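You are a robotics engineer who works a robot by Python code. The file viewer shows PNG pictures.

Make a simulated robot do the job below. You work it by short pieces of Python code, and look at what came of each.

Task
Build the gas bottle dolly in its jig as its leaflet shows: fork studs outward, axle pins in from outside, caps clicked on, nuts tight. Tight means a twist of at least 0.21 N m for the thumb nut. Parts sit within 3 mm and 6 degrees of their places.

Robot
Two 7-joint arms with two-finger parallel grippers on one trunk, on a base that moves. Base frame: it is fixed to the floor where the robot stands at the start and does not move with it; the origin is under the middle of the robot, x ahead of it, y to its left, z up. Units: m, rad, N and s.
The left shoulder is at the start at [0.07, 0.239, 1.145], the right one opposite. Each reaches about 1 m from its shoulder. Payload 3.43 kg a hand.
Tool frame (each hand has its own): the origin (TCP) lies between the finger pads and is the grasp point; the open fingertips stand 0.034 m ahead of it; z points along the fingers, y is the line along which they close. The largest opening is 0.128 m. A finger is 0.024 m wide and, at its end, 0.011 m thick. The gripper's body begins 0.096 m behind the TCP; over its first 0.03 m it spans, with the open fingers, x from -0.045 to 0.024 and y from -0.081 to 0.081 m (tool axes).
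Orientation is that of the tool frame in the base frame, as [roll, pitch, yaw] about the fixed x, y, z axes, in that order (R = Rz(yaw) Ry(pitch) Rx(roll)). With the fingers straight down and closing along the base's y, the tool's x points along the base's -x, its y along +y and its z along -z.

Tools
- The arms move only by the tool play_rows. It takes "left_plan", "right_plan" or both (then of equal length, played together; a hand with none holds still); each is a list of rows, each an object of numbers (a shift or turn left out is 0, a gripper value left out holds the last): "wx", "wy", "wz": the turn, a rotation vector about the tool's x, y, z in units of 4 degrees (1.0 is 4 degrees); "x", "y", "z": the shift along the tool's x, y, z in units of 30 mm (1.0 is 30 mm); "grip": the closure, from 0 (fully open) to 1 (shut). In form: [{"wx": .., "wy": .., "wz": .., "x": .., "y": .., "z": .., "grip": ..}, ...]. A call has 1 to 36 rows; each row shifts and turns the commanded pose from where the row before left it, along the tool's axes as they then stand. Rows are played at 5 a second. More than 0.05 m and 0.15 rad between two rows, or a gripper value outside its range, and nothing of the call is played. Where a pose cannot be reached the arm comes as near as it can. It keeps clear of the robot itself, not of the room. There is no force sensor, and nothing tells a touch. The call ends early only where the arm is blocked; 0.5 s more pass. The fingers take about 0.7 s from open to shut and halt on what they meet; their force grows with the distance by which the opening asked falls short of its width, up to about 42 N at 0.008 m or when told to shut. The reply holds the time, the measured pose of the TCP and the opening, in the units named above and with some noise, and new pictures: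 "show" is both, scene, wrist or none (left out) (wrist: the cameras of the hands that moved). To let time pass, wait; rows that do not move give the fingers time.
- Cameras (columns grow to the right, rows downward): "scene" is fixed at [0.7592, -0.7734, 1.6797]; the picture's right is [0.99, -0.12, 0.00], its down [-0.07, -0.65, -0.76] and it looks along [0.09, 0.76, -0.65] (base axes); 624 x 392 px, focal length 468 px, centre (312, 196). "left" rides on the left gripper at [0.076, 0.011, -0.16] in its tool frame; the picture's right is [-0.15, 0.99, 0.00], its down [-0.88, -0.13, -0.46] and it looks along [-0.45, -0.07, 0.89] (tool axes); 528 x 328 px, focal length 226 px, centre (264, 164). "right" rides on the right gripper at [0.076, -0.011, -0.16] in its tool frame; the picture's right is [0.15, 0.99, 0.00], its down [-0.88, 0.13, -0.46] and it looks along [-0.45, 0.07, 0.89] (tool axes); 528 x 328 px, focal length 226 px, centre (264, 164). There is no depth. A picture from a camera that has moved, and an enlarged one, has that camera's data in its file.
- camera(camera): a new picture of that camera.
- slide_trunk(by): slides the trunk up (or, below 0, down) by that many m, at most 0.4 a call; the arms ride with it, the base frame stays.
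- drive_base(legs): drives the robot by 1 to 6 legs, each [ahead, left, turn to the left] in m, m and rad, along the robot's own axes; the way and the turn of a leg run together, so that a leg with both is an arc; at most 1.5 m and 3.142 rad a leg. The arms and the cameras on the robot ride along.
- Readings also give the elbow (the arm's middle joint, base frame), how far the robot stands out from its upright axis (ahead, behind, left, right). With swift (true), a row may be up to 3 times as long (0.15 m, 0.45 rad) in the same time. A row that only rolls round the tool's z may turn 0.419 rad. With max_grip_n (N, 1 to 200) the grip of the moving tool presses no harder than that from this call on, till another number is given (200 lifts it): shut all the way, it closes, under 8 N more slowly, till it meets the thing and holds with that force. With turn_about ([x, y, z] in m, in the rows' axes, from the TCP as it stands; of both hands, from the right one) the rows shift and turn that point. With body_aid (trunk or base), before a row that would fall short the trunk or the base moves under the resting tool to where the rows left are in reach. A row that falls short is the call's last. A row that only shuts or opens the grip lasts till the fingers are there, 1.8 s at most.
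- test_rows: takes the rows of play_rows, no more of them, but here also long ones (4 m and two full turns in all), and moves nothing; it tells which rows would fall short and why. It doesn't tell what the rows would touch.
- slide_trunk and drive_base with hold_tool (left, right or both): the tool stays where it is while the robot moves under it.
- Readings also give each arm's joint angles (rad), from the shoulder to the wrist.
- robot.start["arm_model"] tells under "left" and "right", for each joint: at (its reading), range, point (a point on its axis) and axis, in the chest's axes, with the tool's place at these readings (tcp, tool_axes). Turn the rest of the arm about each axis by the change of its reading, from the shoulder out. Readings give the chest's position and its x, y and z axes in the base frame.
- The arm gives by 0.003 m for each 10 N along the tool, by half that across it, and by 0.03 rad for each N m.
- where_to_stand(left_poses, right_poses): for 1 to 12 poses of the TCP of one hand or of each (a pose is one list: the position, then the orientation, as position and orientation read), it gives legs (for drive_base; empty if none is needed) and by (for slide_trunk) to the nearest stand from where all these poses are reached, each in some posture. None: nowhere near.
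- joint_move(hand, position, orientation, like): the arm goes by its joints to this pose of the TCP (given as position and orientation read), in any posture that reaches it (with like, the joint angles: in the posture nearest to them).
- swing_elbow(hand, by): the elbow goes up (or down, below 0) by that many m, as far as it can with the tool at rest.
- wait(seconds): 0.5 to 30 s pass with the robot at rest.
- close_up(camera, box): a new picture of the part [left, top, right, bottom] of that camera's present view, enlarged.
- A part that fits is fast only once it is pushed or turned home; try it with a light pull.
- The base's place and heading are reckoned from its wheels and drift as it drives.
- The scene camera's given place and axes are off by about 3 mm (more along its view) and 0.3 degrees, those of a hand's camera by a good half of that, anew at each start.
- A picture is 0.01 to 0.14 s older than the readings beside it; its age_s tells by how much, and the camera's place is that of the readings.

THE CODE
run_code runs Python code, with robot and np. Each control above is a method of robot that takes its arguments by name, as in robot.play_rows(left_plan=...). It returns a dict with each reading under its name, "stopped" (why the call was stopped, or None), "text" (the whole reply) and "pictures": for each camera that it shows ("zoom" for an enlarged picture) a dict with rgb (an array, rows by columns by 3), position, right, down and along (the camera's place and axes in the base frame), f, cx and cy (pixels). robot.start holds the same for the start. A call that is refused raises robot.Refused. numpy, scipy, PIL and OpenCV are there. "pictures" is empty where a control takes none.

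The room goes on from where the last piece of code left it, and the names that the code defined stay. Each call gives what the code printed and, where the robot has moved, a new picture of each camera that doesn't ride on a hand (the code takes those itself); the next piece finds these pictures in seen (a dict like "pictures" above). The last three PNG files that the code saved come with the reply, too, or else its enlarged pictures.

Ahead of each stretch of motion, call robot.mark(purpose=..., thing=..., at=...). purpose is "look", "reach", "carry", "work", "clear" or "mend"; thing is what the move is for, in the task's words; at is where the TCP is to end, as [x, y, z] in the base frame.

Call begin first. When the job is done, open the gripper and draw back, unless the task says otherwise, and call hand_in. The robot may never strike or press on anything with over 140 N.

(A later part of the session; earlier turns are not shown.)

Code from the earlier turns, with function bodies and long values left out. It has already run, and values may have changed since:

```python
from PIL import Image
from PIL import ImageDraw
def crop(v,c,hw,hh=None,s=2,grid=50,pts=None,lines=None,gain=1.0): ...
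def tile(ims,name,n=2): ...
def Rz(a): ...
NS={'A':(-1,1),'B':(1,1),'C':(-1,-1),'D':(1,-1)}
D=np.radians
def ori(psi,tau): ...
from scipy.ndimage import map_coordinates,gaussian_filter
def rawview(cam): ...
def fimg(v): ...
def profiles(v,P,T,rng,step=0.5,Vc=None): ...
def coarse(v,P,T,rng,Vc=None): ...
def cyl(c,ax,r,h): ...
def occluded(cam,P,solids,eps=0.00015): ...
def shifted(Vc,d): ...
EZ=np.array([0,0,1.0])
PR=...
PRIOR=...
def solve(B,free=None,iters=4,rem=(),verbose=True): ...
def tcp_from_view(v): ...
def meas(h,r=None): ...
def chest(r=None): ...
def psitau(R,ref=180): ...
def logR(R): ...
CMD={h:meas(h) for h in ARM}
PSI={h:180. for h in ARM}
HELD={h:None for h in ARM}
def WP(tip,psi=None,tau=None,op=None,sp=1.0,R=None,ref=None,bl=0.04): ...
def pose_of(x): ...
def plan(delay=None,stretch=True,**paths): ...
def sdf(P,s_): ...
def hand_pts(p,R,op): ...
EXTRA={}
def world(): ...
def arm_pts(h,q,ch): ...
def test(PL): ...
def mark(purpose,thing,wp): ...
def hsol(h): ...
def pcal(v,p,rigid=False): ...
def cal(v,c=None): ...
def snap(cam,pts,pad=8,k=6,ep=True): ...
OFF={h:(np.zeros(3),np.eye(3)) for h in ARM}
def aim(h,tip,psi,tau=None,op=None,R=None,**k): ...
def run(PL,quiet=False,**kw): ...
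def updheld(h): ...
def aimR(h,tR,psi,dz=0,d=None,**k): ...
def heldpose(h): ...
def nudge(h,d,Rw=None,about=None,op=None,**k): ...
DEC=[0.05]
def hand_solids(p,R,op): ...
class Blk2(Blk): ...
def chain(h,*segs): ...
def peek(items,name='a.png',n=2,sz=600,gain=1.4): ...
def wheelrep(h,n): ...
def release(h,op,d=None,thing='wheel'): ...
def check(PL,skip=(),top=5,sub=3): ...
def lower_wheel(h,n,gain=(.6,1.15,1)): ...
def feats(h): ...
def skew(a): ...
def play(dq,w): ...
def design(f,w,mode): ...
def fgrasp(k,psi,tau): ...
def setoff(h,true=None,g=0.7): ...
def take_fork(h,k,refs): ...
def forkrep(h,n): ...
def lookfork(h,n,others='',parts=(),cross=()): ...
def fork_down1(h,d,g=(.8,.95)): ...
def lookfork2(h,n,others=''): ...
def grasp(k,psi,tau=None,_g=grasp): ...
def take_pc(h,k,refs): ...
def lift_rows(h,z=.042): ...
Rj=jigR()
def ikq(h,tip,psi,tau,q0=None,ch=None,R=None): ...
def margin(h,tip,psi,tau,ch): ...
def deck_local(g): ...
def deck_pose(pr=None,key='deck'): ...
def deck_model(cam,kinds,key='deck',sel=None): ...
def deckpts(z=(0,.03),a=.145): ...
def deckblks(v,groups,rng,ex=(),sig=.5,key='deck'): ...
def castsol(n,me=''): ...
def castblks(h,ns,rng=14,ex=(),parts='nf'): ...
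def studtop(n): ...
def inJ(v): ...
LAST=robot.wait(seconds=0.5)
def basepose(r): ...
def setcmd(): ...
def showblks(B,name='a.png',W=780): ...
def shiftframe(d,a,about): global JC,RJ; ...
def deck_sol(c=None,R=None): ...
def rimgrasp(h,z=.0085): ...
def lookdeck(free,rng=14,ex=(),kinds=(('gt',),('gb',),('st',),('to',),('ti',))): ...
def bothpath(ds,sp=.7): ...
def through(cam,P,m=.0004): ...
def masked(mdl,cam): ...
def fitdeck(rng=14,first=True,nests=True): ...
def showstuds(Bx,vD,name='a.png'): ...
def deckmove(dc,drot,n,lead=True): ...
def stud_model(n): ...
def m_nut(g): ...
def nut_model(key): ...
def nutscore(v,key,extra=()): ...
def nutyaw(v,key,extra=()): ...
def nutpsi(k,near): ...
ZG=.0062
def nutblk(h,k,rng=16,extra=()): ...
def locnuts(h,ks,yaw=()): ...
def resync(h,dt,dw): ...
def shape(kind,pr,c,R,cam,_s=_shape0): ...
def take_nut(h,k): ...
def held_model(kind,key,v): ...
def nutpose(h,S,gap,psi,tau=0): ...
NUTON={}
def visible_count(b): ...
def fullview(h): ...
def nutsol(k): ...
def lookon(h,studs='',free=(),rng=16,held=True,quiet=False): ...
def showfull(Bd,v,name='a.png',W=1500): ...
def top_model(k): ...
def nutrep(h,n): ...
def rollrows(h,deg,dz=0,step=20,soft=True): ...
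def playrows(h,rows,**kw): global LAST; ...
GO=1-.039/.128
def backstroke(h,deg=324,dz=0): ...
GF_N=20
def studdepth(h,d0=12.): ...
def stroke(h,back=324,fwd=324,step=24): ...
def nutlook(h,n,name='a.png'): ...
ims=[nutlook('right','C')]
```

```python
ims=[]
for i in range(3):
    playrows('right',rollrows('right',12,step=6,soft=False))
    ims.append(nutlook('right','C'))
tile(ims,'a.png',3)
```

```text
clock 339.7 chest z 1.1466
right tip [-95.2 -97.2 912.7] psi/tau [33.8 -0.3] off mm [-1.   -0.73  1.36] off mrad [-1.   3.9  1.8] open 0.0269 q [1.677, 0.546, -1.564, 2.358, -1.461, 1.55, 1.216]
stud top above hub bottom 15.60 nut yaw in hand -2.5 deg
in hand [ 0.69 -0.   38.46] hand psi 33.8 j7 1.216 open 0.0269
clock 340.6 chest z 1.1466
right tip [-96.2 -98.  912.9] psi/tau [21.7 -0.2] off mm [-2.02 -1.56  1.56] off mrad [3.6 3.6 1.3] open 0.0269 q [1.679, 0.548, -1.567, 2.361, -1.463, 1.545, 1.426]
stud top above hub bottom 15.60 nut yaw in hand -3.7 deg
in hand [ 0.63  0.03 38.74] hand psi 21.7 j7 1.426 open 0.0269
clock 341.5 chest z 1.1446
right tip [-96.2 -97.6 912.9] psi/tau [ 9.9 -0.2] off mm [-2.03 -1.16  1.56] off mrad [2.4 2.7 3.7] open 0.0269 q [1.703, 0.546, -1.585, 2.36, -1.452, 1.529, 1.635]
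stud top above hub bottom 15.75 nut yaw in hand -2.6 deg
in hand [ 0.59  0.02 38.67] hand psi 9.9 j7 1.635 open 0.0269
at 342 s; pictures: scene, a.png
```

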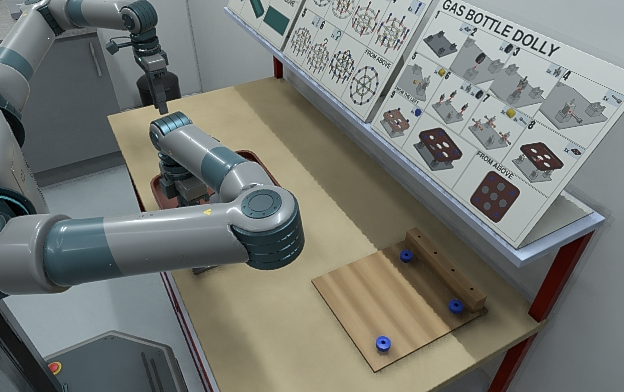

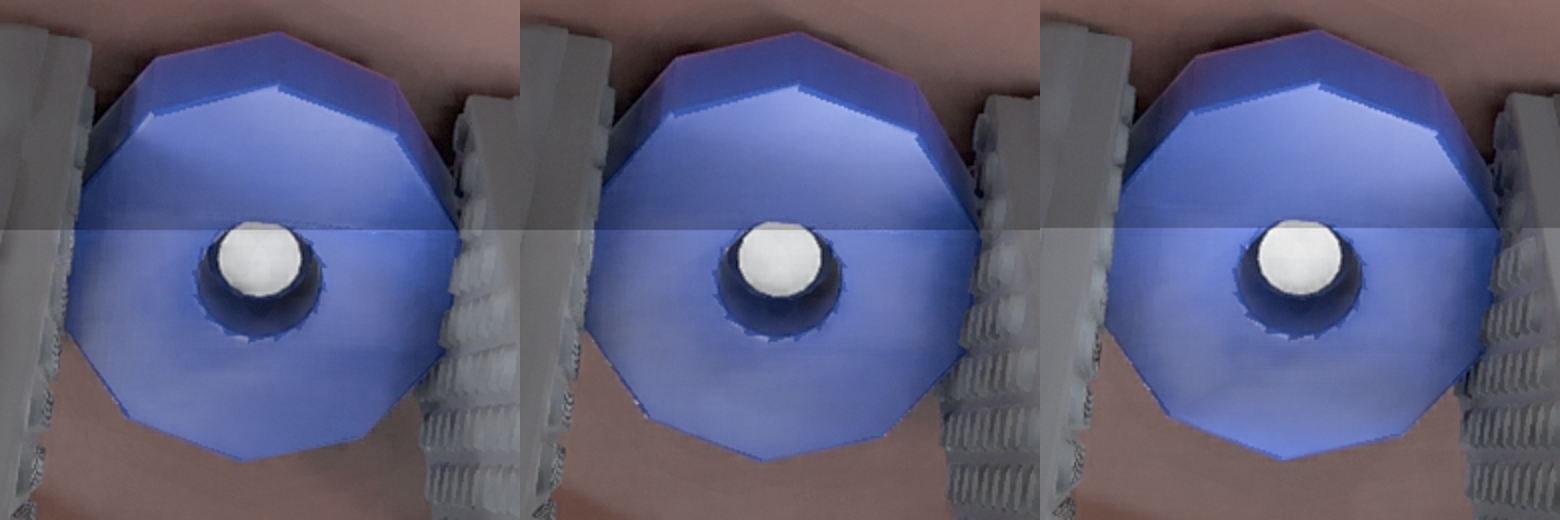

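```python
ims=[]
def yawlag(h): p,R=meas(h);return logR(R@CMD[h][1].T)[2]*1000
for i in range(3):
    playrows('right',rollrows('right',24,step=12,soft=False))
    ims.append(nutlook('right','C'))
    if abs(np.degrees(PR['h_N0'][5])+3)>4: break
tile(ims,'a.png',3)
```

```text
clock 342.5 chest z 1.1446
right tip [-94.6 -97.8 914.3] psi/tau [-14.5  -0.2] off mm [-0.4  -1.37  2.96] off mrad [-0.2  4.  -2.4] open 0.0269 q [1.71, 0.546, -1.593, 2.36, -1.45, 1.52, 2.058]
stud top above hub bottom 15.70 nut yaw in hand -3.4 deg
in hand [ 0.5   0.01 38.87] hand psi -14.5 j7 2.058 open 0.0269
clock 343.5 chest z 1.1461
right tip [-94.3 -97.6 914.2] psi/tau [-38.2  -0.2] off mm [-0.12 -1.19  2.86] off mrad [4.3 2.2 2.5] open 0.0269 q [1.73, 0.546, -1.621, 2.36, -1.452, 1.494, 2.468]
stud top above hub bottom 15.80 nut yaw in hand -2.5 deg
in hand [ 0.51  0.03 38.7 ] hand psi -38.2 j7 2.468 open 0.0269
clock 344.5 chest z 1.1461
right tip [-94.1 -97.6 914.1] psi/tau [-62.   -0.2] off mm [ 0.15 -1.14  2.76] off mrad [5.1 0.8 6.3] open 0.0269 q [1.737, 0.548, -1.628, 2.36, -1.452, 1.487, 2.882]
stud top above hub bottom 15.95 nut yaw in hand -3.1 deg
in hand [ 0.48  0.11 38.79] hand psi -62.0 j7 2.882 open 0.0269
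at 344 s; pictures: scene, a.png
```

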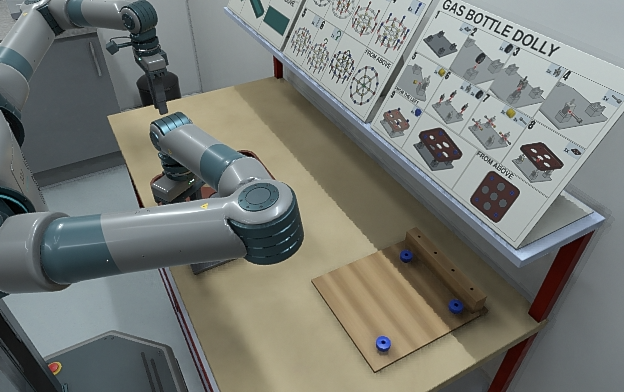

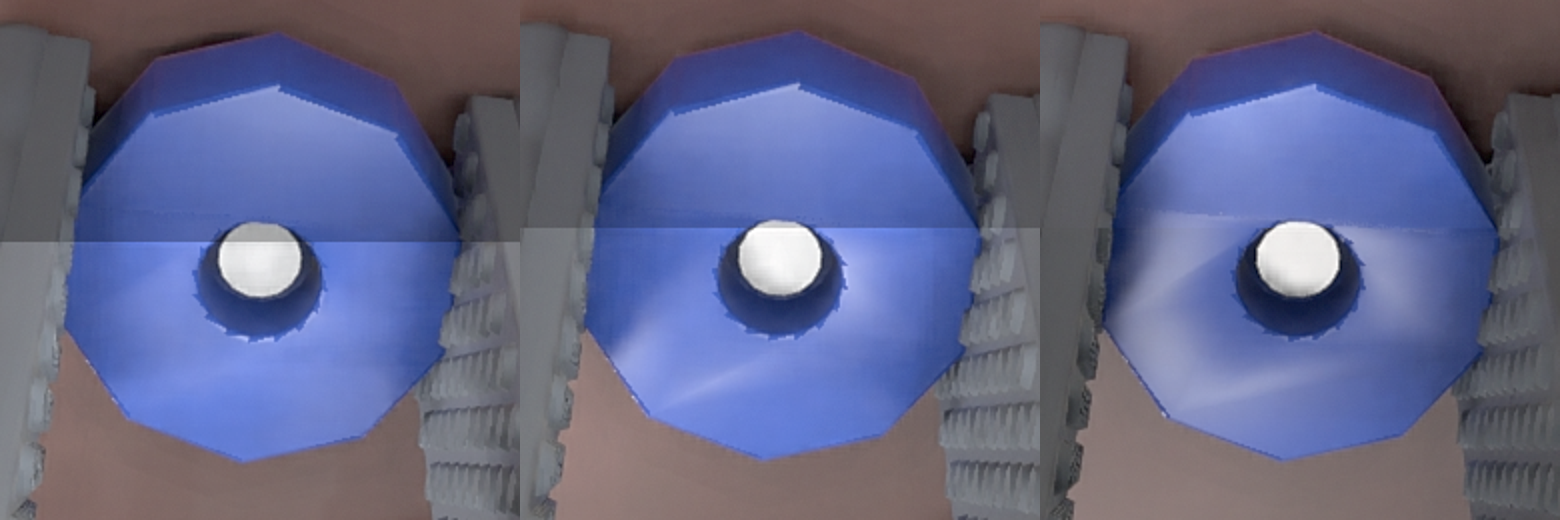

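```python
Bd,v=lookon('right',studs='');nutrep('right','C')
playrows('right',[dict(grip=GO)]+rollrows('right',-180,step=24)+[dict(),dict(grip=1.0)]+rollrows('right',54,dz=.0002,step=18),max_grip_n=GF_N,swift=True)
ims=[nutlook('right','C')];Bd,v=lookon('right',studs='',held=False);nutrep('right','C')
tile(ims,'a.png',1)
```

```text
deck:gt:65:0.74 deck:gb:11:0.68 deck:to:8:0.19 h_N0:53:0.62
ep_r_344.5 true-reading [0.41 2.44 1.61] [ 1.5 -0.7 -3. ] true-cam [0.48 1.19 4.14] [ 2.4 -1.6 -0.4] true-cmd [0.56 1.3  4.37] [6.7 0.  3.3]
h_N0 [  0.48   0.13  38.86  -1.19  13.62 -65.09]
hub - stud top [  0.76   1.65 -12.71] tilt [-1.5  1.9] hub above deck 4.26
clock 349.7 chest z 1.1443
right tip [-95.5 -97.7 913.4] psi/tau [64.  -0.1] off mm [-1.24 -1.32  2.26] off mrad [-0.2  0.9  5.2] open 0.0288 q [1.663, 0.545, -1.541, 2.36, -1.463, 1.571, 0.696]
stud top above hub bottom 16.00 nut yaw in hand 14.3 deg
in hand [-0.22 -0.04 38.08] hand psi 64.0 j7 0.696 open 0.0288
deck:gt:58:1.26 deck:gb:27:1.24 deck:to:20:1.07
ep_r_349.7 true-reading [ 1.27  1.94 -0.82] [ 3.1 -0.7  1.3] true-cam [ 0.95  1.27 -0.53] [3.3 1.4 5.3] true-cmd [0.03 0.62 1.44] [2.9 0.2 6.5]
hub - stud top [ -0.01   1.26 -15.07] tilt [-2. -2.] hub above deck 1.91
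at 350 s; pictures: scene, a.png
```

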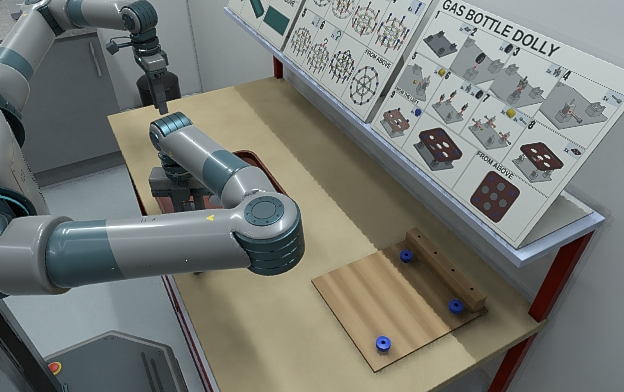

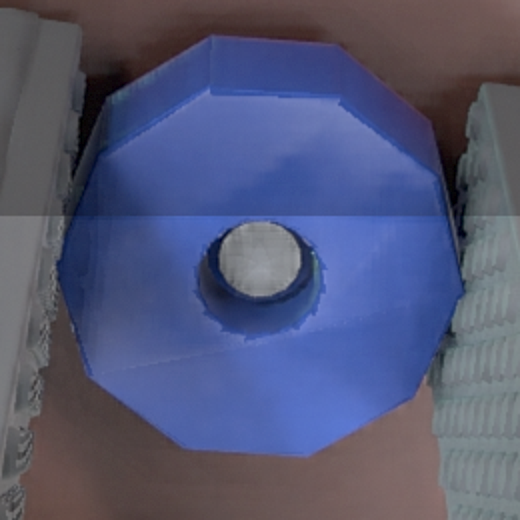

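```python
y0=np.degrees(PR['h_N0'][5]);psi0=psitau(meas('right')[1],PSI['right'])[0]
playrows('right',[dict(grip=1.0)]+rollrows('right',26,step=9,soft=False),max_grip_n=34)
ims=[nutlook('right','C')];vA=fullview('right');qA=np.array(LAST['right_joint angles'])
tile(ims,'a.png',1)
```

```text
clock 351.2 chest z 1.1466
right tip [-95.3 -97.7 913.1] psi/tau [37.8  0.1] off mm [-1.09 -1.27  1.96] off mrad [ 2.3 -1.1  2. ] open 0.0268 q [1.677, 0.546, -1.566, 2.361, -1.466, 1.55, 1.152]
stud top above hub bottom 15.95 nut yaw in hand -12.1 deg
in hand [-0.29  0.   38.02] hand psi 37.8 j7 1.152 open 0.0268
at 351 s; pictures: scene, a.png
```

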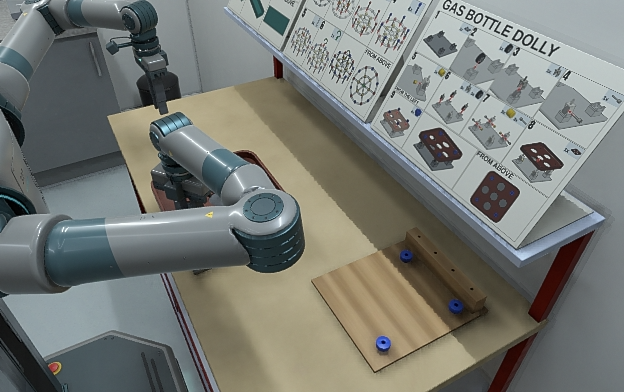

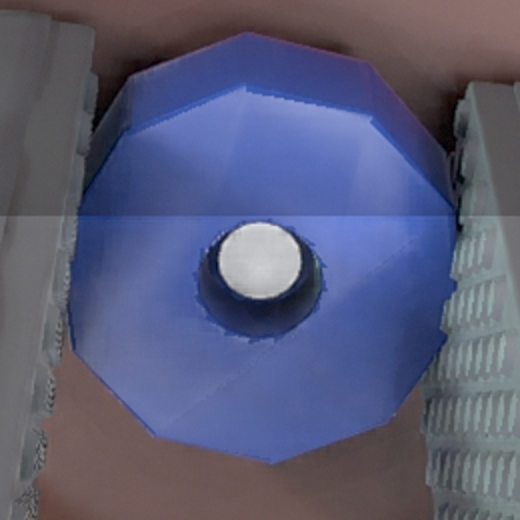

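```python
mA=meas('right')
mark('clear','thumb nut',nudge('right',[0,0,.04]))
playrows('right',[dict(grip=GO)])
vB=fullview('right');qB=np.array(LAST['right_joint angles']);print('dq',qB-qA,'yaw change reading',logR(meas('right')[1]@mA[1].T)*1000)
import cv2
def spring(vA,vB,h='right',zs=.9066):
    g=lambda v:cv2.GaussianBlur(cv2.cvtColor(v.rgb,cv2.COLOR_RGB2GRAY),(0,0),1.2)
    a,b=g(vA),g(vB);P0=cv2.goodFeaturesToTrack(a,600,.01,25,blockSize=11);P1,st,er=cv2.calcOpticalFlowPyrLK(a,b,P0,None,winSize=(41,41),maxLevel=3)
    P0=P0[:,0];P1=P1[:,0];ok=st[:,0]>0;return P0[ok],P1[ok]
P0,P1=spring(vA,vB)
im=Image.fromarray(vA.rgb).resize((1584,984));d=ImageDraw.Draw(im)
for p,q in zip(P0,P1):
    p2=p/2;d.line([tuple(p2),tuple(p2+(q-p)*5)],fill=(0,255,0));d.ellipse([p2[0]-2,p2[1]-2,p2[0]+2,p2[1]+2],fill=(255,0,0))
im.save('a.png');print(vA.rgb.shape)
```

```text
clock 351.8 chest z 1.1466
right tip [-93.2 -96.6 912.7] psi/tau [37.8 -0.1] off mm [ 0.99 -0.14  1.56] off mrad [-0.5 -0.7  2. ] open 0.039 q [1.679, 0.545, -1.564, 2.358, -1.464, 1.552, 1.15]
dq [ 0.002 -0.001  0.002 -0.003  0.002  0.002 -0.002] yaw change reading [-2.806   0.3553 -0.    ]
(1968, 3168, 3)
at 352 s; pictures: scene, a.png
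```

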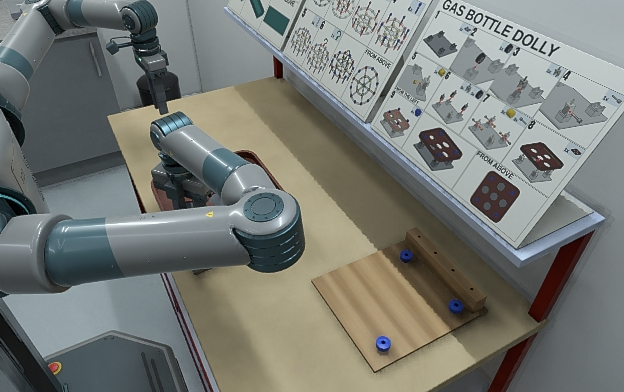

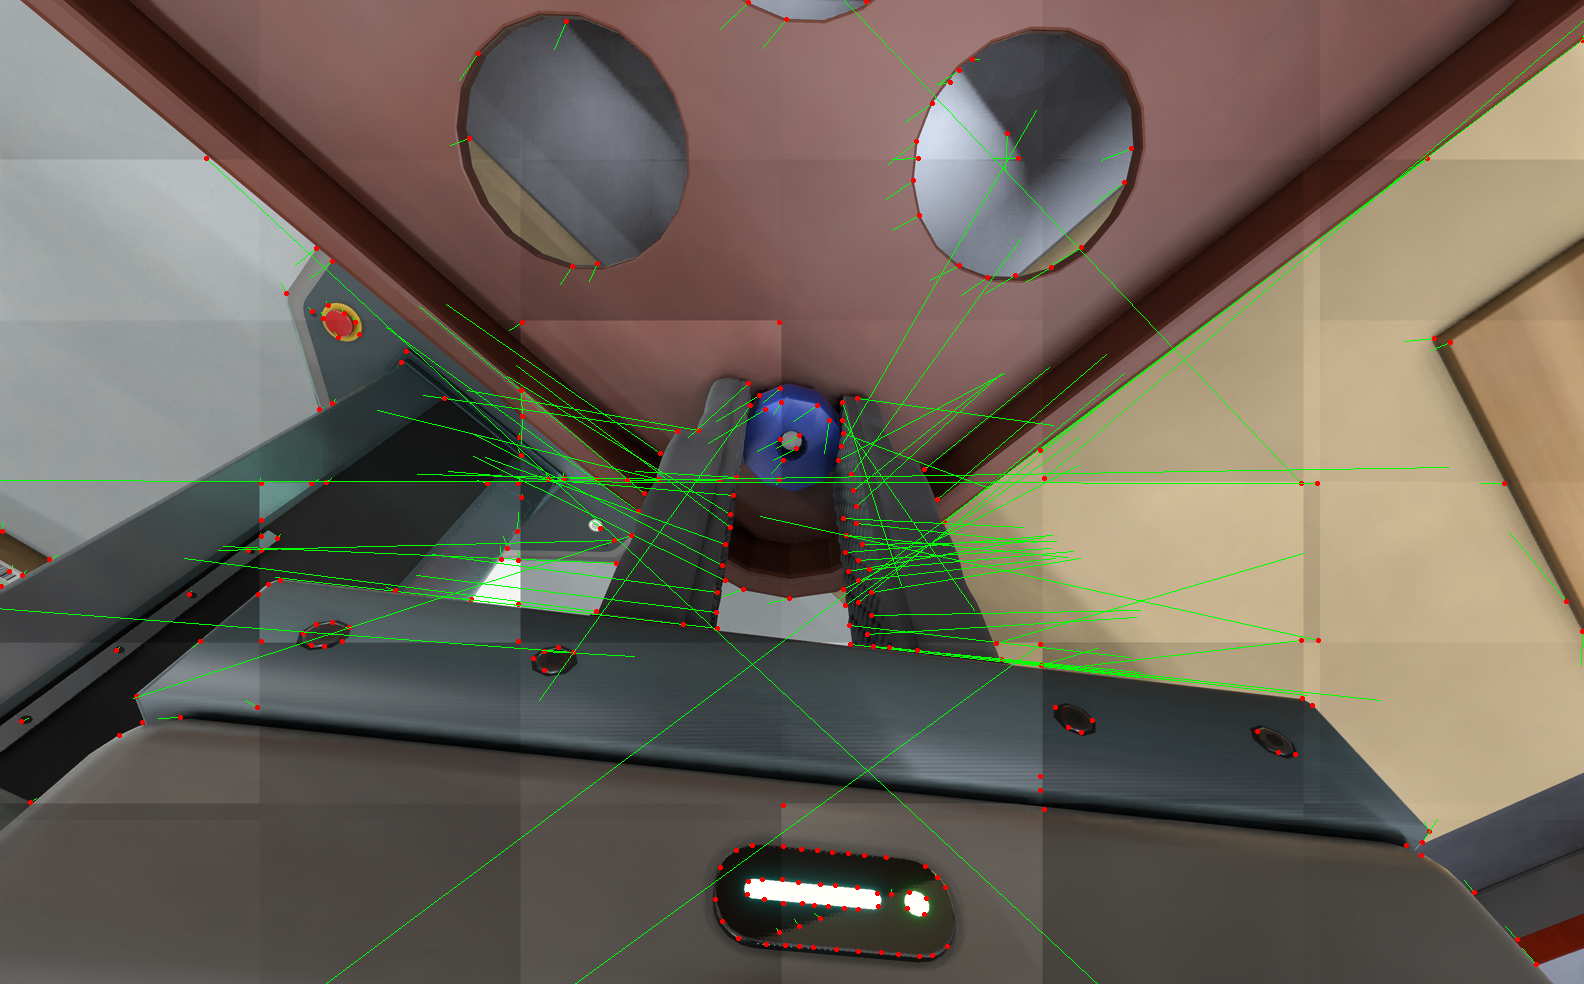

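```python
cn,Rn=heldpose('right');HELD['right']=None
PR['NC']=np.r_[PR['SC'][:2],PR['SC'][2]-.016,0,0,0];NUTON['C']='NC';EXTRA['nC']=[cyl(PR['NC'][:3]+EZ*.01,EZ,.015,.02)]
def nutgrasp(k,psi,tau):
    if tau==0: return PR[k][:3]+EZ*ZG
    return PR[k][:3]+EZ*.0137+ori(psi,tau)[:,2]*.0055
def ikcheck(h,tip,psi,tau,op,gone=()):
    x=np.r_[tip,psi,tau,0,0,0,op];p,R=pose_of(x);W=world();P=hand_pts(p,R,op);q,e,m,j=ikq(h,tip,psi,tau,np.array([1.5,.7,-1.7,1.4,-2,1.1,-2.2-D(psi-170)]));A=arm_pts(h,q,chest())
    d={n:min(min(sdf(P,s_).min(),sdf(A,s_).min()-.06) for s_ in S) for n,S in W.items() if n not in gone}
    print(round(psi),tau,'err%.3f m%.2f j%d'%(e,m,j),np.round(q,2),' '.join('%s:%.1f'%(n,v*1000) for n,v in sorted(d.items(),key=lambda t:t[1])[:4]))
for k,near in(('N2',190),('N2',160),('N3',175),('N3',140)):
    for tau in(-24,-28,-32):
        psi=nutpsi(k,near);print(k,end=' ');ikcheck('right',nutgrasp(k,psi,tau),psi,tau,.038,gone=('n'+k[1],'table'))
        print('   +20',end=' ');ikcheck('right',nutgrasp(k,psi,tau)+EZ*.02,psi,tau,.038,gone=('n'+k[1],'table'))
```

```text
N2 194 -24 err0.000 m0.11 j7 [ 1.53  0.7  -1.69  1.16 -1.64  1.02 -2.9 ] tray:3.8 shelf:7.5 rack:10.4 n3:113.4
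   +20 194 -24 err0.000 m0.10 j7 [ 1.54  0.71 -1.64  1.17 -1.66  1.07 -2.9 ] shelf:6.9 rack:10.4 tray:23.8 n3:116.9
N2 194 -28 err0.000 m0.16 j7 [ 1.53  0.74 -1.71  1.24 -1.68  0.93 -2.84] tray:3.2 rack:10.4 shelf:24.8 n3:113.1
   +20 194 -28 err0.000 m0.16 j7 [ 1.54  0.75 -1.66  1.25 -1.7   0.98 -2.84] rack:10.4 shelf:22.9 tray:23.2 n3:116.4
N2 194 -32 err0.000 m0.23 j7 [ 1.53  0.78 -1.74  1.31 -1.74  0.85 -2.78] tray:2.7 rack:10.5 shelf:42.0 n3:112.8
   +20 194 -32 err0.000 m0.22 j7 [ 1.54  0.79 -1.69  1.32 -1.75  0.9  -2.79] rack:10.5 tray:22.7 shelf:38.5 n3:115.9
N2 158 -24 err0.000 m0.80 j6 [ 1.53  0.61 -1.68  1.2  -1.92  1.21 -2.09] shelf:3.2 tray:3.8 rack:7.2 deck:118.0
   +20 158 -24 err0.000 m0.75 j6 [ 1.53  0.62 -1.62  1.2  -1.93  1.26 -2.11] shelf:2.5 rack:7.2 tray:23.8 n3:122.0
N2 158 -28 err0.000 m0.83 j6 [ 1.52  0.64 -1.69  1.27 -2.01  1.18 -2.01] tray:3.2 rack:7.2 shelf:19.9 deck:108.3
   +20 158 -28 err0.000 m0.78 j6 [ 1.53  0.65 -1.64  1.28 -2.01  1.23 -2.03] rack:7.2 shelf:17.9 tray:23.2 deck:115.0
N2 158 -32 err0.000 m0.77 j5 [ 1.52  0.66 -1.72  1.34 -2.1   1.15 -1.92] tray:2.7 rack:7.3 shelf:36.5 deck:98.8
   +20 158 -32 err0.000 m0.76 j5 [ 1.53  0.67 -1.67  1.35 -2.1   1.2  -1.94] rack:7.3 tray:22.7 shelf:33.0 deck:105.7
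N3 175 -24 err0.000 m0.11 j7 [ 1.52  0.78 -1.68  0.92 -1.62  1.03 -2.89] tray:3.8 shelf:6.5 rack:10.9 n1:113.3
   +20 175 -24 err0.000 m0.11 j7 [ 1.53  0.78 -1.64  0.93 -1.64  1.07 -2.89] shelf:5.9 rack:10.9 tray:23.8 n2:119.0
N3 175 -28 err0.000 m0.19 j7 [ 1.52  0.83 -1.7   1.02 -1.67  0.94 -2.81] tray:3.2 rack:11.0 shelf:24.2 n1:100.7
   +20 175 -28 err0.000 m0.19 j7 [ 1.53  0.83 -1.66  1.03 -1.69  0.99 -2.81] rack:11.0 shelf:22.3 tray:23.2 n2:118.7
N3 175 -32 err0.000 m0.27 j7 [ 1.51  0.87 -1.72  1.11 -1.74  0.86 -2.73] tray:2.7 rack:11.1 shelf:41.9 n1:87.7
   +20 175 -32 err0.000 m0.27 j7 [ 1.52  0.88 -1.67  1.12 -1.75  0.91 -2.74] rack:11.1 tray:22.7 shelf:37.1 n1:107.7
N3 139 -24 err0.000 m0.82 j6 [ 1.53  0.67 -1.71  0.89 -1.85  1.18 -2.13] shelf:-18.8 rack:-3.0 tray:3.8 n2:107.9
   +20 139 -24 err0.000 m0.78 j6 [ 1.54  0.68 -1.66  0.9  -1.87  1.23 -2.14] shelf:-19.9 rack:-3.0 tray:23.8 n2:116.4
N3 139 -28 err0.000 m0.84 j3 [ 1.53  0.7  -1.73  0.99 -1.94  1.16 -2.02] shelf:-4.5 rack:-3.0 tray:3.2 n2:101.1
   +20 139 -28 err0.000 m0.80 j6 [ 1.54  0.71 -1.68  1.   -1.96  1.2  -2.04] shelf:-7.4 rack:-3.0 tray:23.2 n2:114.7
N3 139 -32 err0.000 m0.82 j3 [ 1.53  0.73 -1.75  1.07 -2.03  1.13 -1.92] rack:-2.9 tray:2.7 shelf:10.0 n2:94.3
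   +20 139 -32 err0.000 m0.82 j5 [ 1.54  0.74 -1.7   1.09 -2.04  1.18 -1.94] rack:-2.9 shelf:5.1 tray:22.7 n2:112.7
at 352 s; pictures: none, as the robot has not moved
```

```python
psiN=nutpsi('N2',190);tauN=-30;GN=nutgrasp('N2',psiN,tauN);OFF['right']=(np.array([.0001,-.0005,.0008]),np.eye(3));DEC[0]=.08
Rr=[nudge('right',[0,0,.045],op=.039,sp=.6,bl=.018),WP([.10,-.22,.96],120,-8,.039),WP([.27,-.32,.90],182,-28,.039),aim('right',GN+[-.008,0,.038],psiN,tauN,.039,bl=.015),aim('right',GN+[-.002,0,.022],psiN,tauN,.039,sp=.5)]
PL=plan(right=Rr);check(PL,skip=('sC',));print(len(PL['right']));test(PL)
```

```text
right rows 81 ikerr 0.0000 margin (0.17, 4, 3) q [ 1.51  0.77 -1.62  1.3  -1.75  0.97 -2.81] | nC:3.9@0 deck:6.8@0 n2:7.7@80 rack:12.4@80 fC:13.0@0
  between arms 282 mm @4
27
  test: every row is in reach
at 352 s; pictures: scene
```

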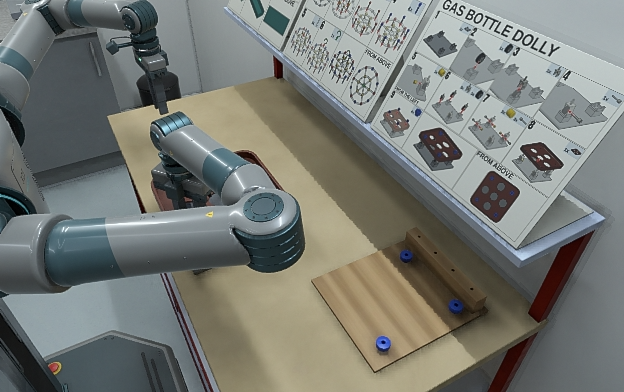

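```python
mark('reach','thumb nut',aim('right',GN,psiN,tauN));run(PL)
b=locnuts('right',['N2','N3','N1'])
def scenedeck():
    vS=snap('scene',deckpts(),2);d0=PR['deck'].copy();PRIOR['deck']=(d0.copy(),np.array([.002,.002,.0002,.002,.002,.02]))
    ex=hsol('right')+sum([nutsol(k) for k in NUTON.values()],[])
    Bs=[Blk2(vS,'deck',deck_model(cal(vS).pos,('gt',)),extra=ex).first(8)];solve(Bs,free=['deck'],rem=(3,),verbose=False)
    Bs=deckblks(vS,[('gt',),('gb',)],2.5,ex);solve(Bs,free=['deck'],rem=(2,))
    out={}
    for n in NS:
        if n in NUTON: continue
        PR['T'+n]=PR['S'+n].copy();PRIOR['T'+n]=(PR['T'+n].copy(),np.array([.002,.002,.0001]));b=Blk2(vS,'T'+n,top_model('T'+n)).first(6);solve([b],free=['T'+n],rem=(2,),verbose=False);print(n,np.round(PR['T'+n]*1000,2),'was',np.round(PR['S'+n]*1000,2))
    return vS
vS=scenedeck()
peek([('scene',np.r_[PR['jig'][:2],.91],.17),('scene',PR['SC'],.03),('right',PR['N2'][:3]+EZ*.015,.035)],n=3,sz=520)
```

```text
clock 358.2 chest z 1.15
right tip [ 335.3 -344.4  859.6] psi/tau [194.2 -29.9] off mm [-0.69 -2.66  2.18] off mrad [ 1.5  3.1 -0.4] open 0.039 q [1.464, 0.784, -1.534, 1.311, -1.794, 1.011, -2.815]
N2:71:0.51 yaw -4.0 N3:70:0.37 yaw -23.9 N1:0:nan yaw 2.6
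ep_r_358.2 true-reading [ 0.15  1.01 -1.45] [1.3 0.  0.6] true-cam [-0.93 -0.42 -0.07] [ 0.2  1.2 -0.1] true-cmd [-0.55 -1.65  0.72] [2.9 3.1 0.2]
deck [  2.56  -1.77 901.49   1.    -0.41  -5.52] +- [0.12 0.25 0.2  1.26 1.45 1.62]
s:deck:gt:160:0.22 s:deck:gb:72:0.21
A [-92.48  93.58 923.58] was [-92.54  93.11 923.58]
B [ 96.83  92.38 923.87] was [ 96.58  92.27 923.87]
D [ 96.03 -97.   923.47] was [ 95.01 -97.53 923.47]
at 358 s; pictures: scene, a.png
```

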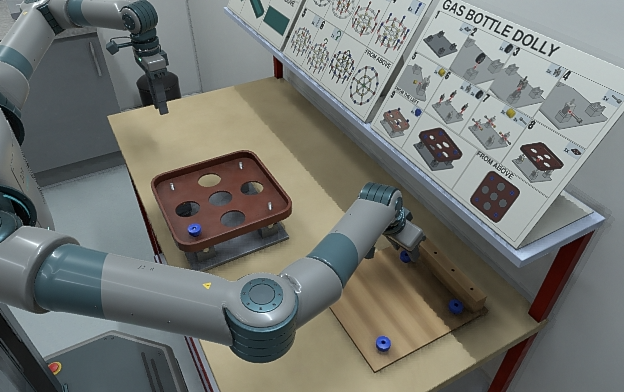

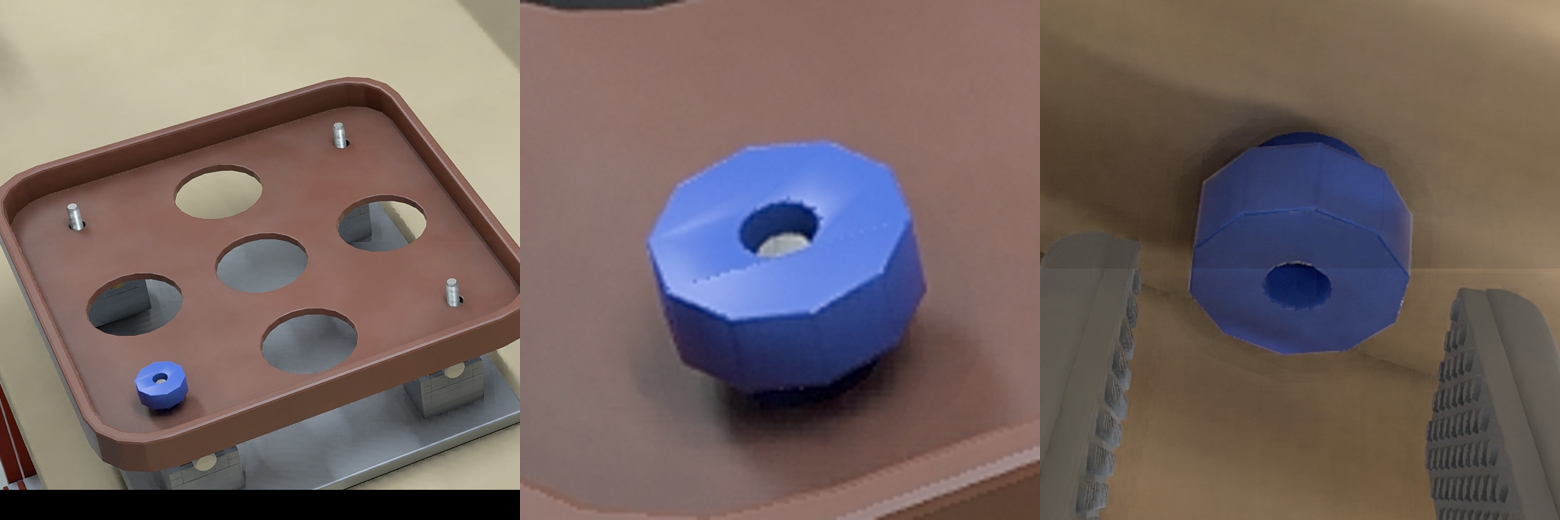

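```python
SCB=np.array([-.00036,-.00085,0,0,0,-.0013])
DS=PR['deck'].copy();PR['deck']=np.r_[DS[:2]+SCB[:2],.90145,0,0,DS[5]+SCB[5]]
for n in 'ABD': PR['S'+n]=np.r_[PR['T'+n][:2]+[-.0004,-.0006],.92355]
psiN=nutpsi('N2',190);GN=nutgrasp('N2',psiN,tauN)
setoff('right');DEC[0]=.06;PL=plan(right=[aim('right',GN,psiN,tauN,.039,sp=.35)]);check(PL,skip=('n2',))
PL['right']=np.vstack([PL['right'],np.r_[PL['right'][-1,:8],0.0]]);run(PL,max_grip_n=20)
b=locnuts('right',['N3']);hb=take_nut('right','N2');tile([hb.show(sz=600)],'a.png',1)
```

```text
right offset [-0.35 -1.31  0.75] [1.4 1.6 0.1]
right rows 15 ikerr 0.0000 margin (0.19, 7, 3) q [ 1.52  0.75 -1.72  1.27 -1.72  0.89 -2.8 ] | tray:2.1@14 table:8.1@14 rack:10.1@14 shelf:32.6@3 n3:113.8@14
  between arms 359 mm @14
clock 360.5 chest z 1.15
right tip [ 338.7 -340.8  837. ] psi/tau [193.9 -30. ] off mm [ 0.27 -0.    1.55] off mrad [-1.7  1.4 -1.8] open 0.0278 q [1.435, 0.77, -1.541, 1.293, -1.819, 0.979, -2.803]
N3:72:0.53 yaw -24.4
ep_r_360.5 true-reading [-0.28 -0.64 -0.46] [-0.4  0.7 -0.3] true-cam [-0.61  1.01 -0.15] [ 0.7  0.3 -0.4] true-cmd [-0.01 -0.64  1.09] [-2.1  2.1 -2. ]
h_N2 [ 7.51  0.11 40.4   2.2  -0.28  7.74] +- [ 0.17  0.12  0.36  6.58  3.85 12.4 ]
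r:h_N2:61:0.42
at 361 s; pictures: scene, a.png
```

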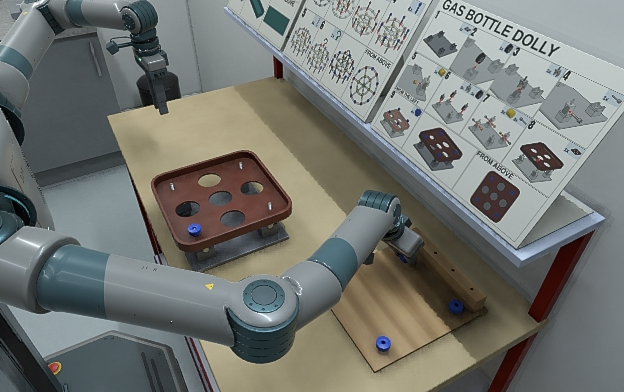

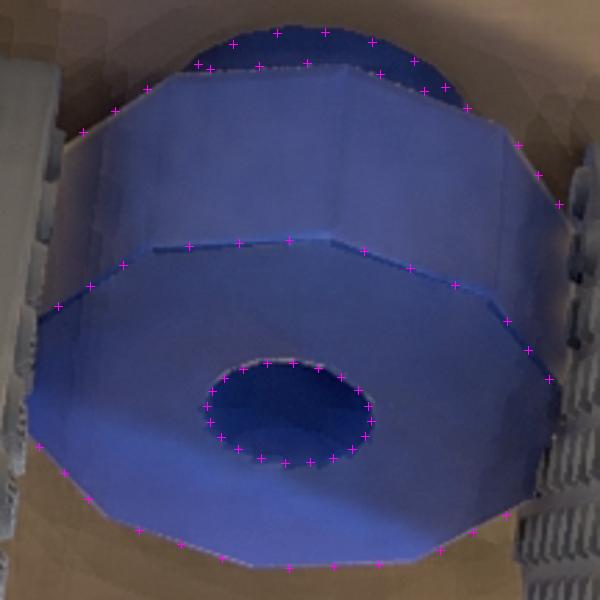

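```python
PR['ng'][3]=.009
psiS=236;tn=nutpose('right',PR['SB'],.0045,psiS,-30);print(tn[0],psitau(tn[1],psiS))
OFF['right']=(np.array([0,-.0005,.0005]),np.eye(3));DEC[0]=.06
Rr=[nudge('right',[-.012,0,.035],op=0.,sp=.6,bl=.025),WP([.22,-.22,.96],205,-30,0.),aimR('right',tn,psiS,d=[.005,-.03,.03],op=0.,bl=.025),aimR('right',tn,psiS,op=0.,sp=.5)]
PL=plan(right=Rr);check(PL);print(len(PL['right']));test(PL)
print(ikq('right',np.r_[PR['SB'][:2],.918],psiS,0,np.array([1.5,.1,-1.5,1.5,-1.6,1.7,-2.7])))
```

```text
[0.0984 0.0945 0.9373] (np.float64(235.6675692153666), np.float64(-29.904451415062297))
right rows 54 ikerr 0.0000 margin (0.21, 7, 3) q [ 1.5   0.33 -1.43  1.9  -1.89  1.27 -2.53] | tray:1.1@0 fB:6.0@53 sB:6.1@53 table:7.1@0 rack:12.1@0
  between arms 170 mm @53
18
  test: every row is in reach
(array([ 1.5505,  0.0535, -1.4371,  1.4356, -1.6086,  1.699 , -2.7449]), np.float64(7.841481270897659e-15), np.float64(0.2570890332318556), np.int64(7))
at 361 s; pictures: scene
```

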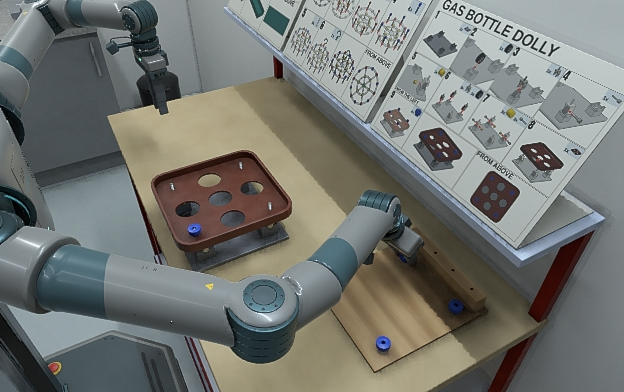

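```python
mark('carry','thumb nut',aimR('right',nutpose('right',PR['SB'],-.011,psiS,-30),psiS));run(PL)
for n in 'ABD': PRIOR['S'+n]=(PR['S'+n].copy(),np.array([.0006,.0006,.0002]))
Bd,v=lookon('right',studs='ABD',free=['SB']);e=nutrep('right','B')
Vc=pcal(v,PR);Q=np.vstack([pcal(b.v,PR).proj(b.fn(PR,pcal(b.v,PR).pos)[0][0][b.idx]) for b in Bd if len(b.idx)])
tile([crop(Vc,PR['SB']+EZ*.004,190,s=2,grid=0,pts=Q,gain=1.4)],'b.png',1);showfull(Bd,v,'a.png',1000)
```

```text
clock 365.1 chest z 1.1435
right tip [ 98.4  95.7 937.9] psi/tau [235.7 -29.9] off mm [0.07 0.67 1.06] off mrad [-1.5 -0.6  0.7] open 0.0274 q [1.599, 0.346, -1.524, 1.916, -1.841, 1.19, -2.494]
deck:gt:54:0.87 deck:gb:32:0.84 deck:to:20:0.03 SB:31:0.73 h_N2:63:0.30
ep_r_365.1 true-reading [ 0.71 -0.57 -1.52] [ 0.2 -0.1 -1.9] true-cam [-0.69  1.09 -1.94] [ 0.8 -1.2 -0.8] true-cmd [ 0.78  0.1  -0.46] [-1.3 -0.7 -1.2]
SB [ 95.71  90.74 923.37]
h_N2 [ 7.29  0.09 40.79  1.59 -2.28  3.54]
hub - stud top [1.74 1.94 3.5 ] tilt [-3.1  0.5] hub above deck 20.28
at 365 s; pictures: scene, b.png, a.png
```

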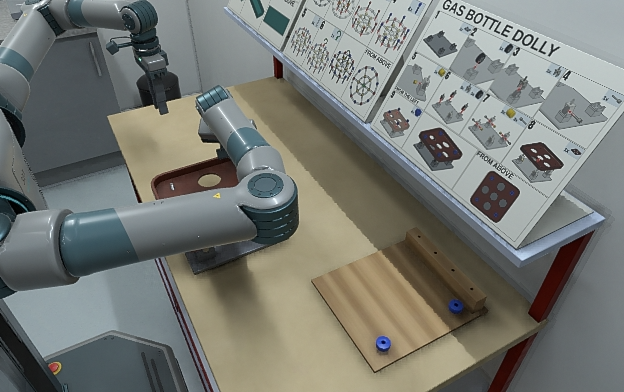

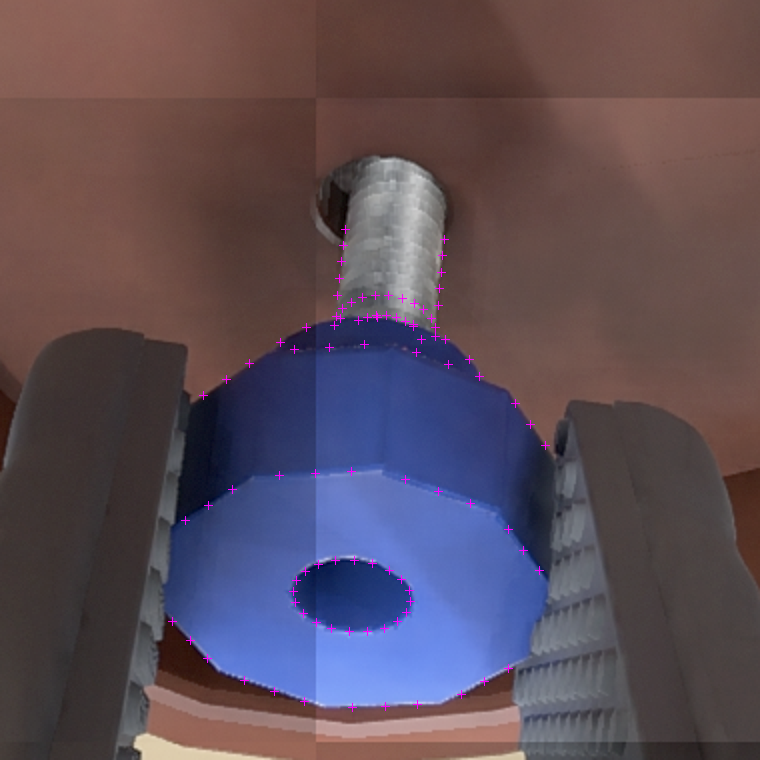

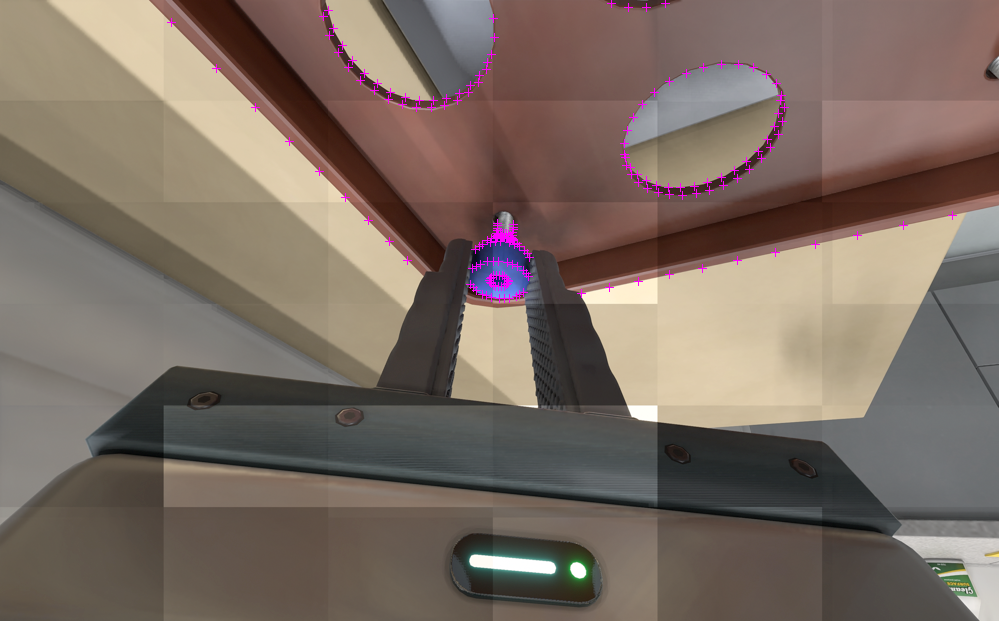

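```python
PR['SB']=np.array([.0964,.0918,.92355]);e=nutrep('right','B')
X=chain('right',(Rj.T@[-.75*e[0],-.75*e[1],-(e[2]+.0035)],6,Rj.T@[-.75*e[0],-.75*e[1],0]))
mark('carry','thumb nut',dict(x=X[-1,:8]));run({'right':X})
Bd,v=lookon('right',studs='');e=nutrep('right','B')
peek([('right',PR['SB'],.028)],n=1,sz=600)
```

```text
hub - stud top [1.05 0.88 3.33] tilt [-3.1  0.5] hub above deck 20.28
clock 366.7 chest z 1.1436
right tip [ 97.2  93.  934. ] psi/tau [235.8 -30.1] off mm [-0.33 -1.37  3.97] off mrad [ 3.1 -2.6  2.2] open 0.0274 q [1.59, 0.353, -1.527, 1.923, -1.854, 1.185, -2.492]
deck:gt:57:0.87 deck:gb:37:0.75 deck:to:19:0.08 h_N2:63:0.32
ep_r_366.7 true-reading [ 1.26 -0.2  -1.84] [-1.2 -0.4 -3.2] true-cam [-0.4   1.08 -1.01] [ 0.2 -0.1  0.8] true-cmd [ 0.93 -1.57  2.14] [ 2.  -3.1 -1. ]
h_N2 [ 7.29  0.09 40.78  1.67 -2.65  3.47]
hub - stud top [ 0.44 -1.42 -0.91] tilt [-5.8 -3. ] hub above deck 16.05
at 367 s; pictures: scene, a.png
```

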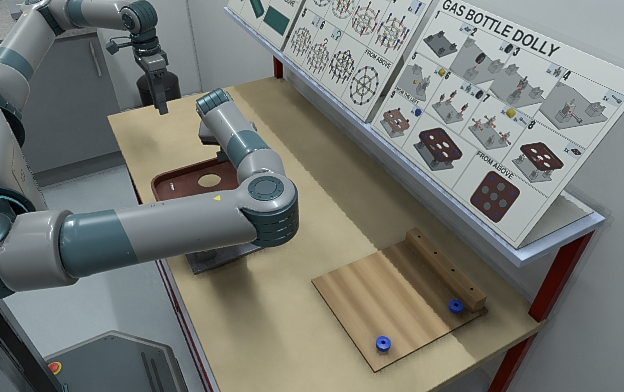

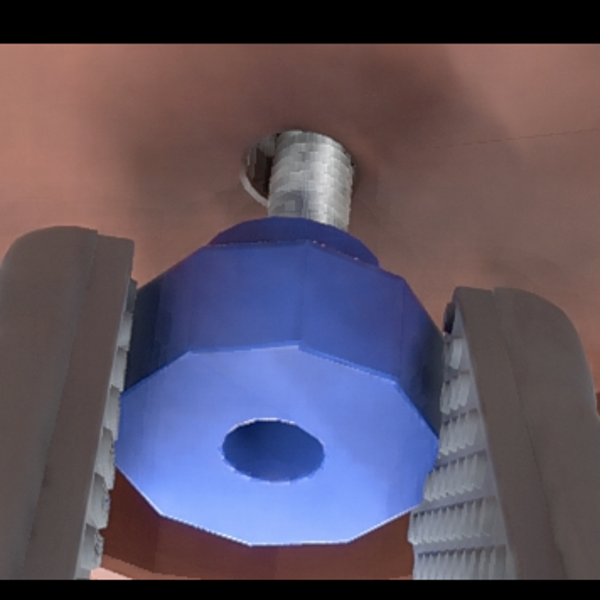

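```python
X=chain('right',(Rj.T@[-.00035,.0010,.0016],3,Rj.T@[0,0,.0016]),([0,0,-.0030],3,None))
mark('carry','thumb nut',dict(x=X[-1,:8]));run({'right':X})
Bd,v=lookon('right',studs='');e=nutrep('right','B')
peek([('right',PR['SB'],.028)],n=1,sz=600)
```

```text
clock 368.2 chest z 1.1456
right tip [ 97.1  93.4 933.9] psi/tau [235.6 -30.1] off mm [-0.16 -1.91  5.28] off mrad [ 1.2 -5.5 -1.8] open 0.0274 q [1.59, 0.351, -1.527, 1.925, -1.859, 1.185, -2.487]
deck:gt:57:0.84 deck:gb:38:0.85 deck:to:19:0.11 h_N2:63:0.32
ep_r_368.2 true-reading [ 1.24 -0.13 -1.79] [-0.1 -0.3 -1.1] true-cam [-1.76 -0.01 -0.2 ] [-0.5 -0.6  0.2] true-cmd [ 1.08 -2.04  3.49] [ 1.  -5.8 -3. ]
h_N2 [ 7.29  0.07 40.78  1.95 -2.51  3.95]
hub - stud top [ 0.27 -0.91 -0.97] tilt [-8.5 -1.9] hub above deck 15.99
at 368 s; pictures: scene, a.png
```

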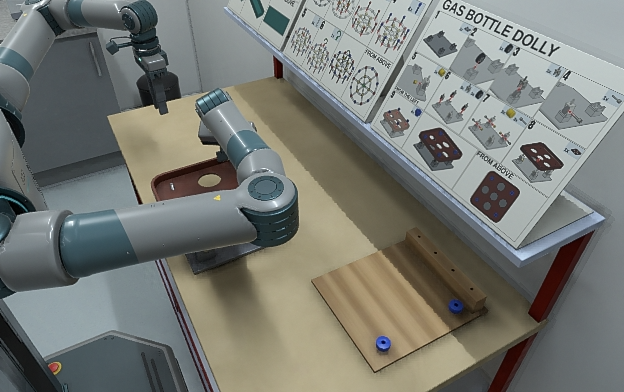

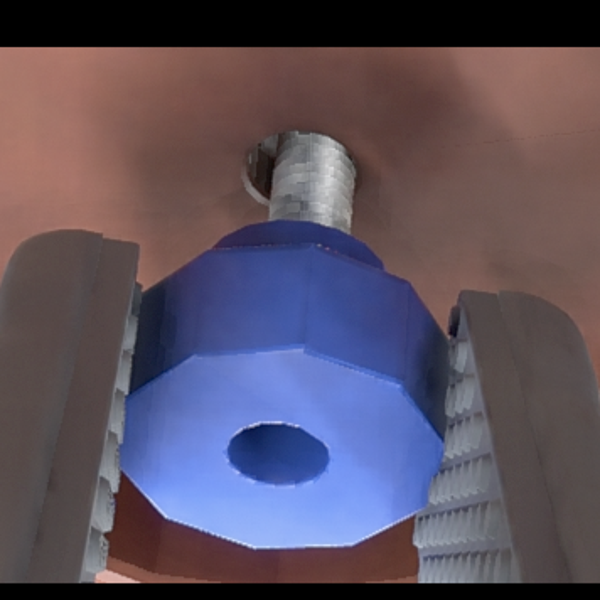

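```python
X=chain('right',([0,0,.0024],3,None))
mark('mend','thumb nut',dict(x=X[-1,:8]));run({'right':X})
Bd,v=lookon('right',studs='');e=nutrep('right','B')
peek([('right',PR['SB'],.028),('left',PR['SB'],.035),('scene',PR['SB'],.035)],n=3,sz=520)
```

```text
clock 369.0 chest z 1.1455
right tip [ 97.2  93.4 933.1] psi/tau [235.5 -30.1] off mm [-0.04 -1.97  2.08] off mrad [ 0.7 -6.2 -2.3] open 0.0274 q [1.592, 0.351, -1.527, 1.923, -1.855, 1.187, -2.487]
deck:gt:58:0.83 deck:gb:37:0.86 deck:to:19:0.04 h_N2:63:0.31
ep_r_369.0 true-reading [ 1.08  0.01 -0.92] [-0.1  1.4 -0.7] true-cam [-1.76 -0.02 -0.21] [ 0.2 -1.6  0.1] true-cmd [ 1.04 -1.95  1.16] [ 0.6 -4.9 -3.1]
h_N2 [ 7.29  0.07 40.78  2.1  -2.45  4.24]
hub - stud top [ 0.22 -0.83 -0.9 ] tilt [-7.4 -1.4] hub above deck 16.06
at 369 s; pictures: scene, a.png
```

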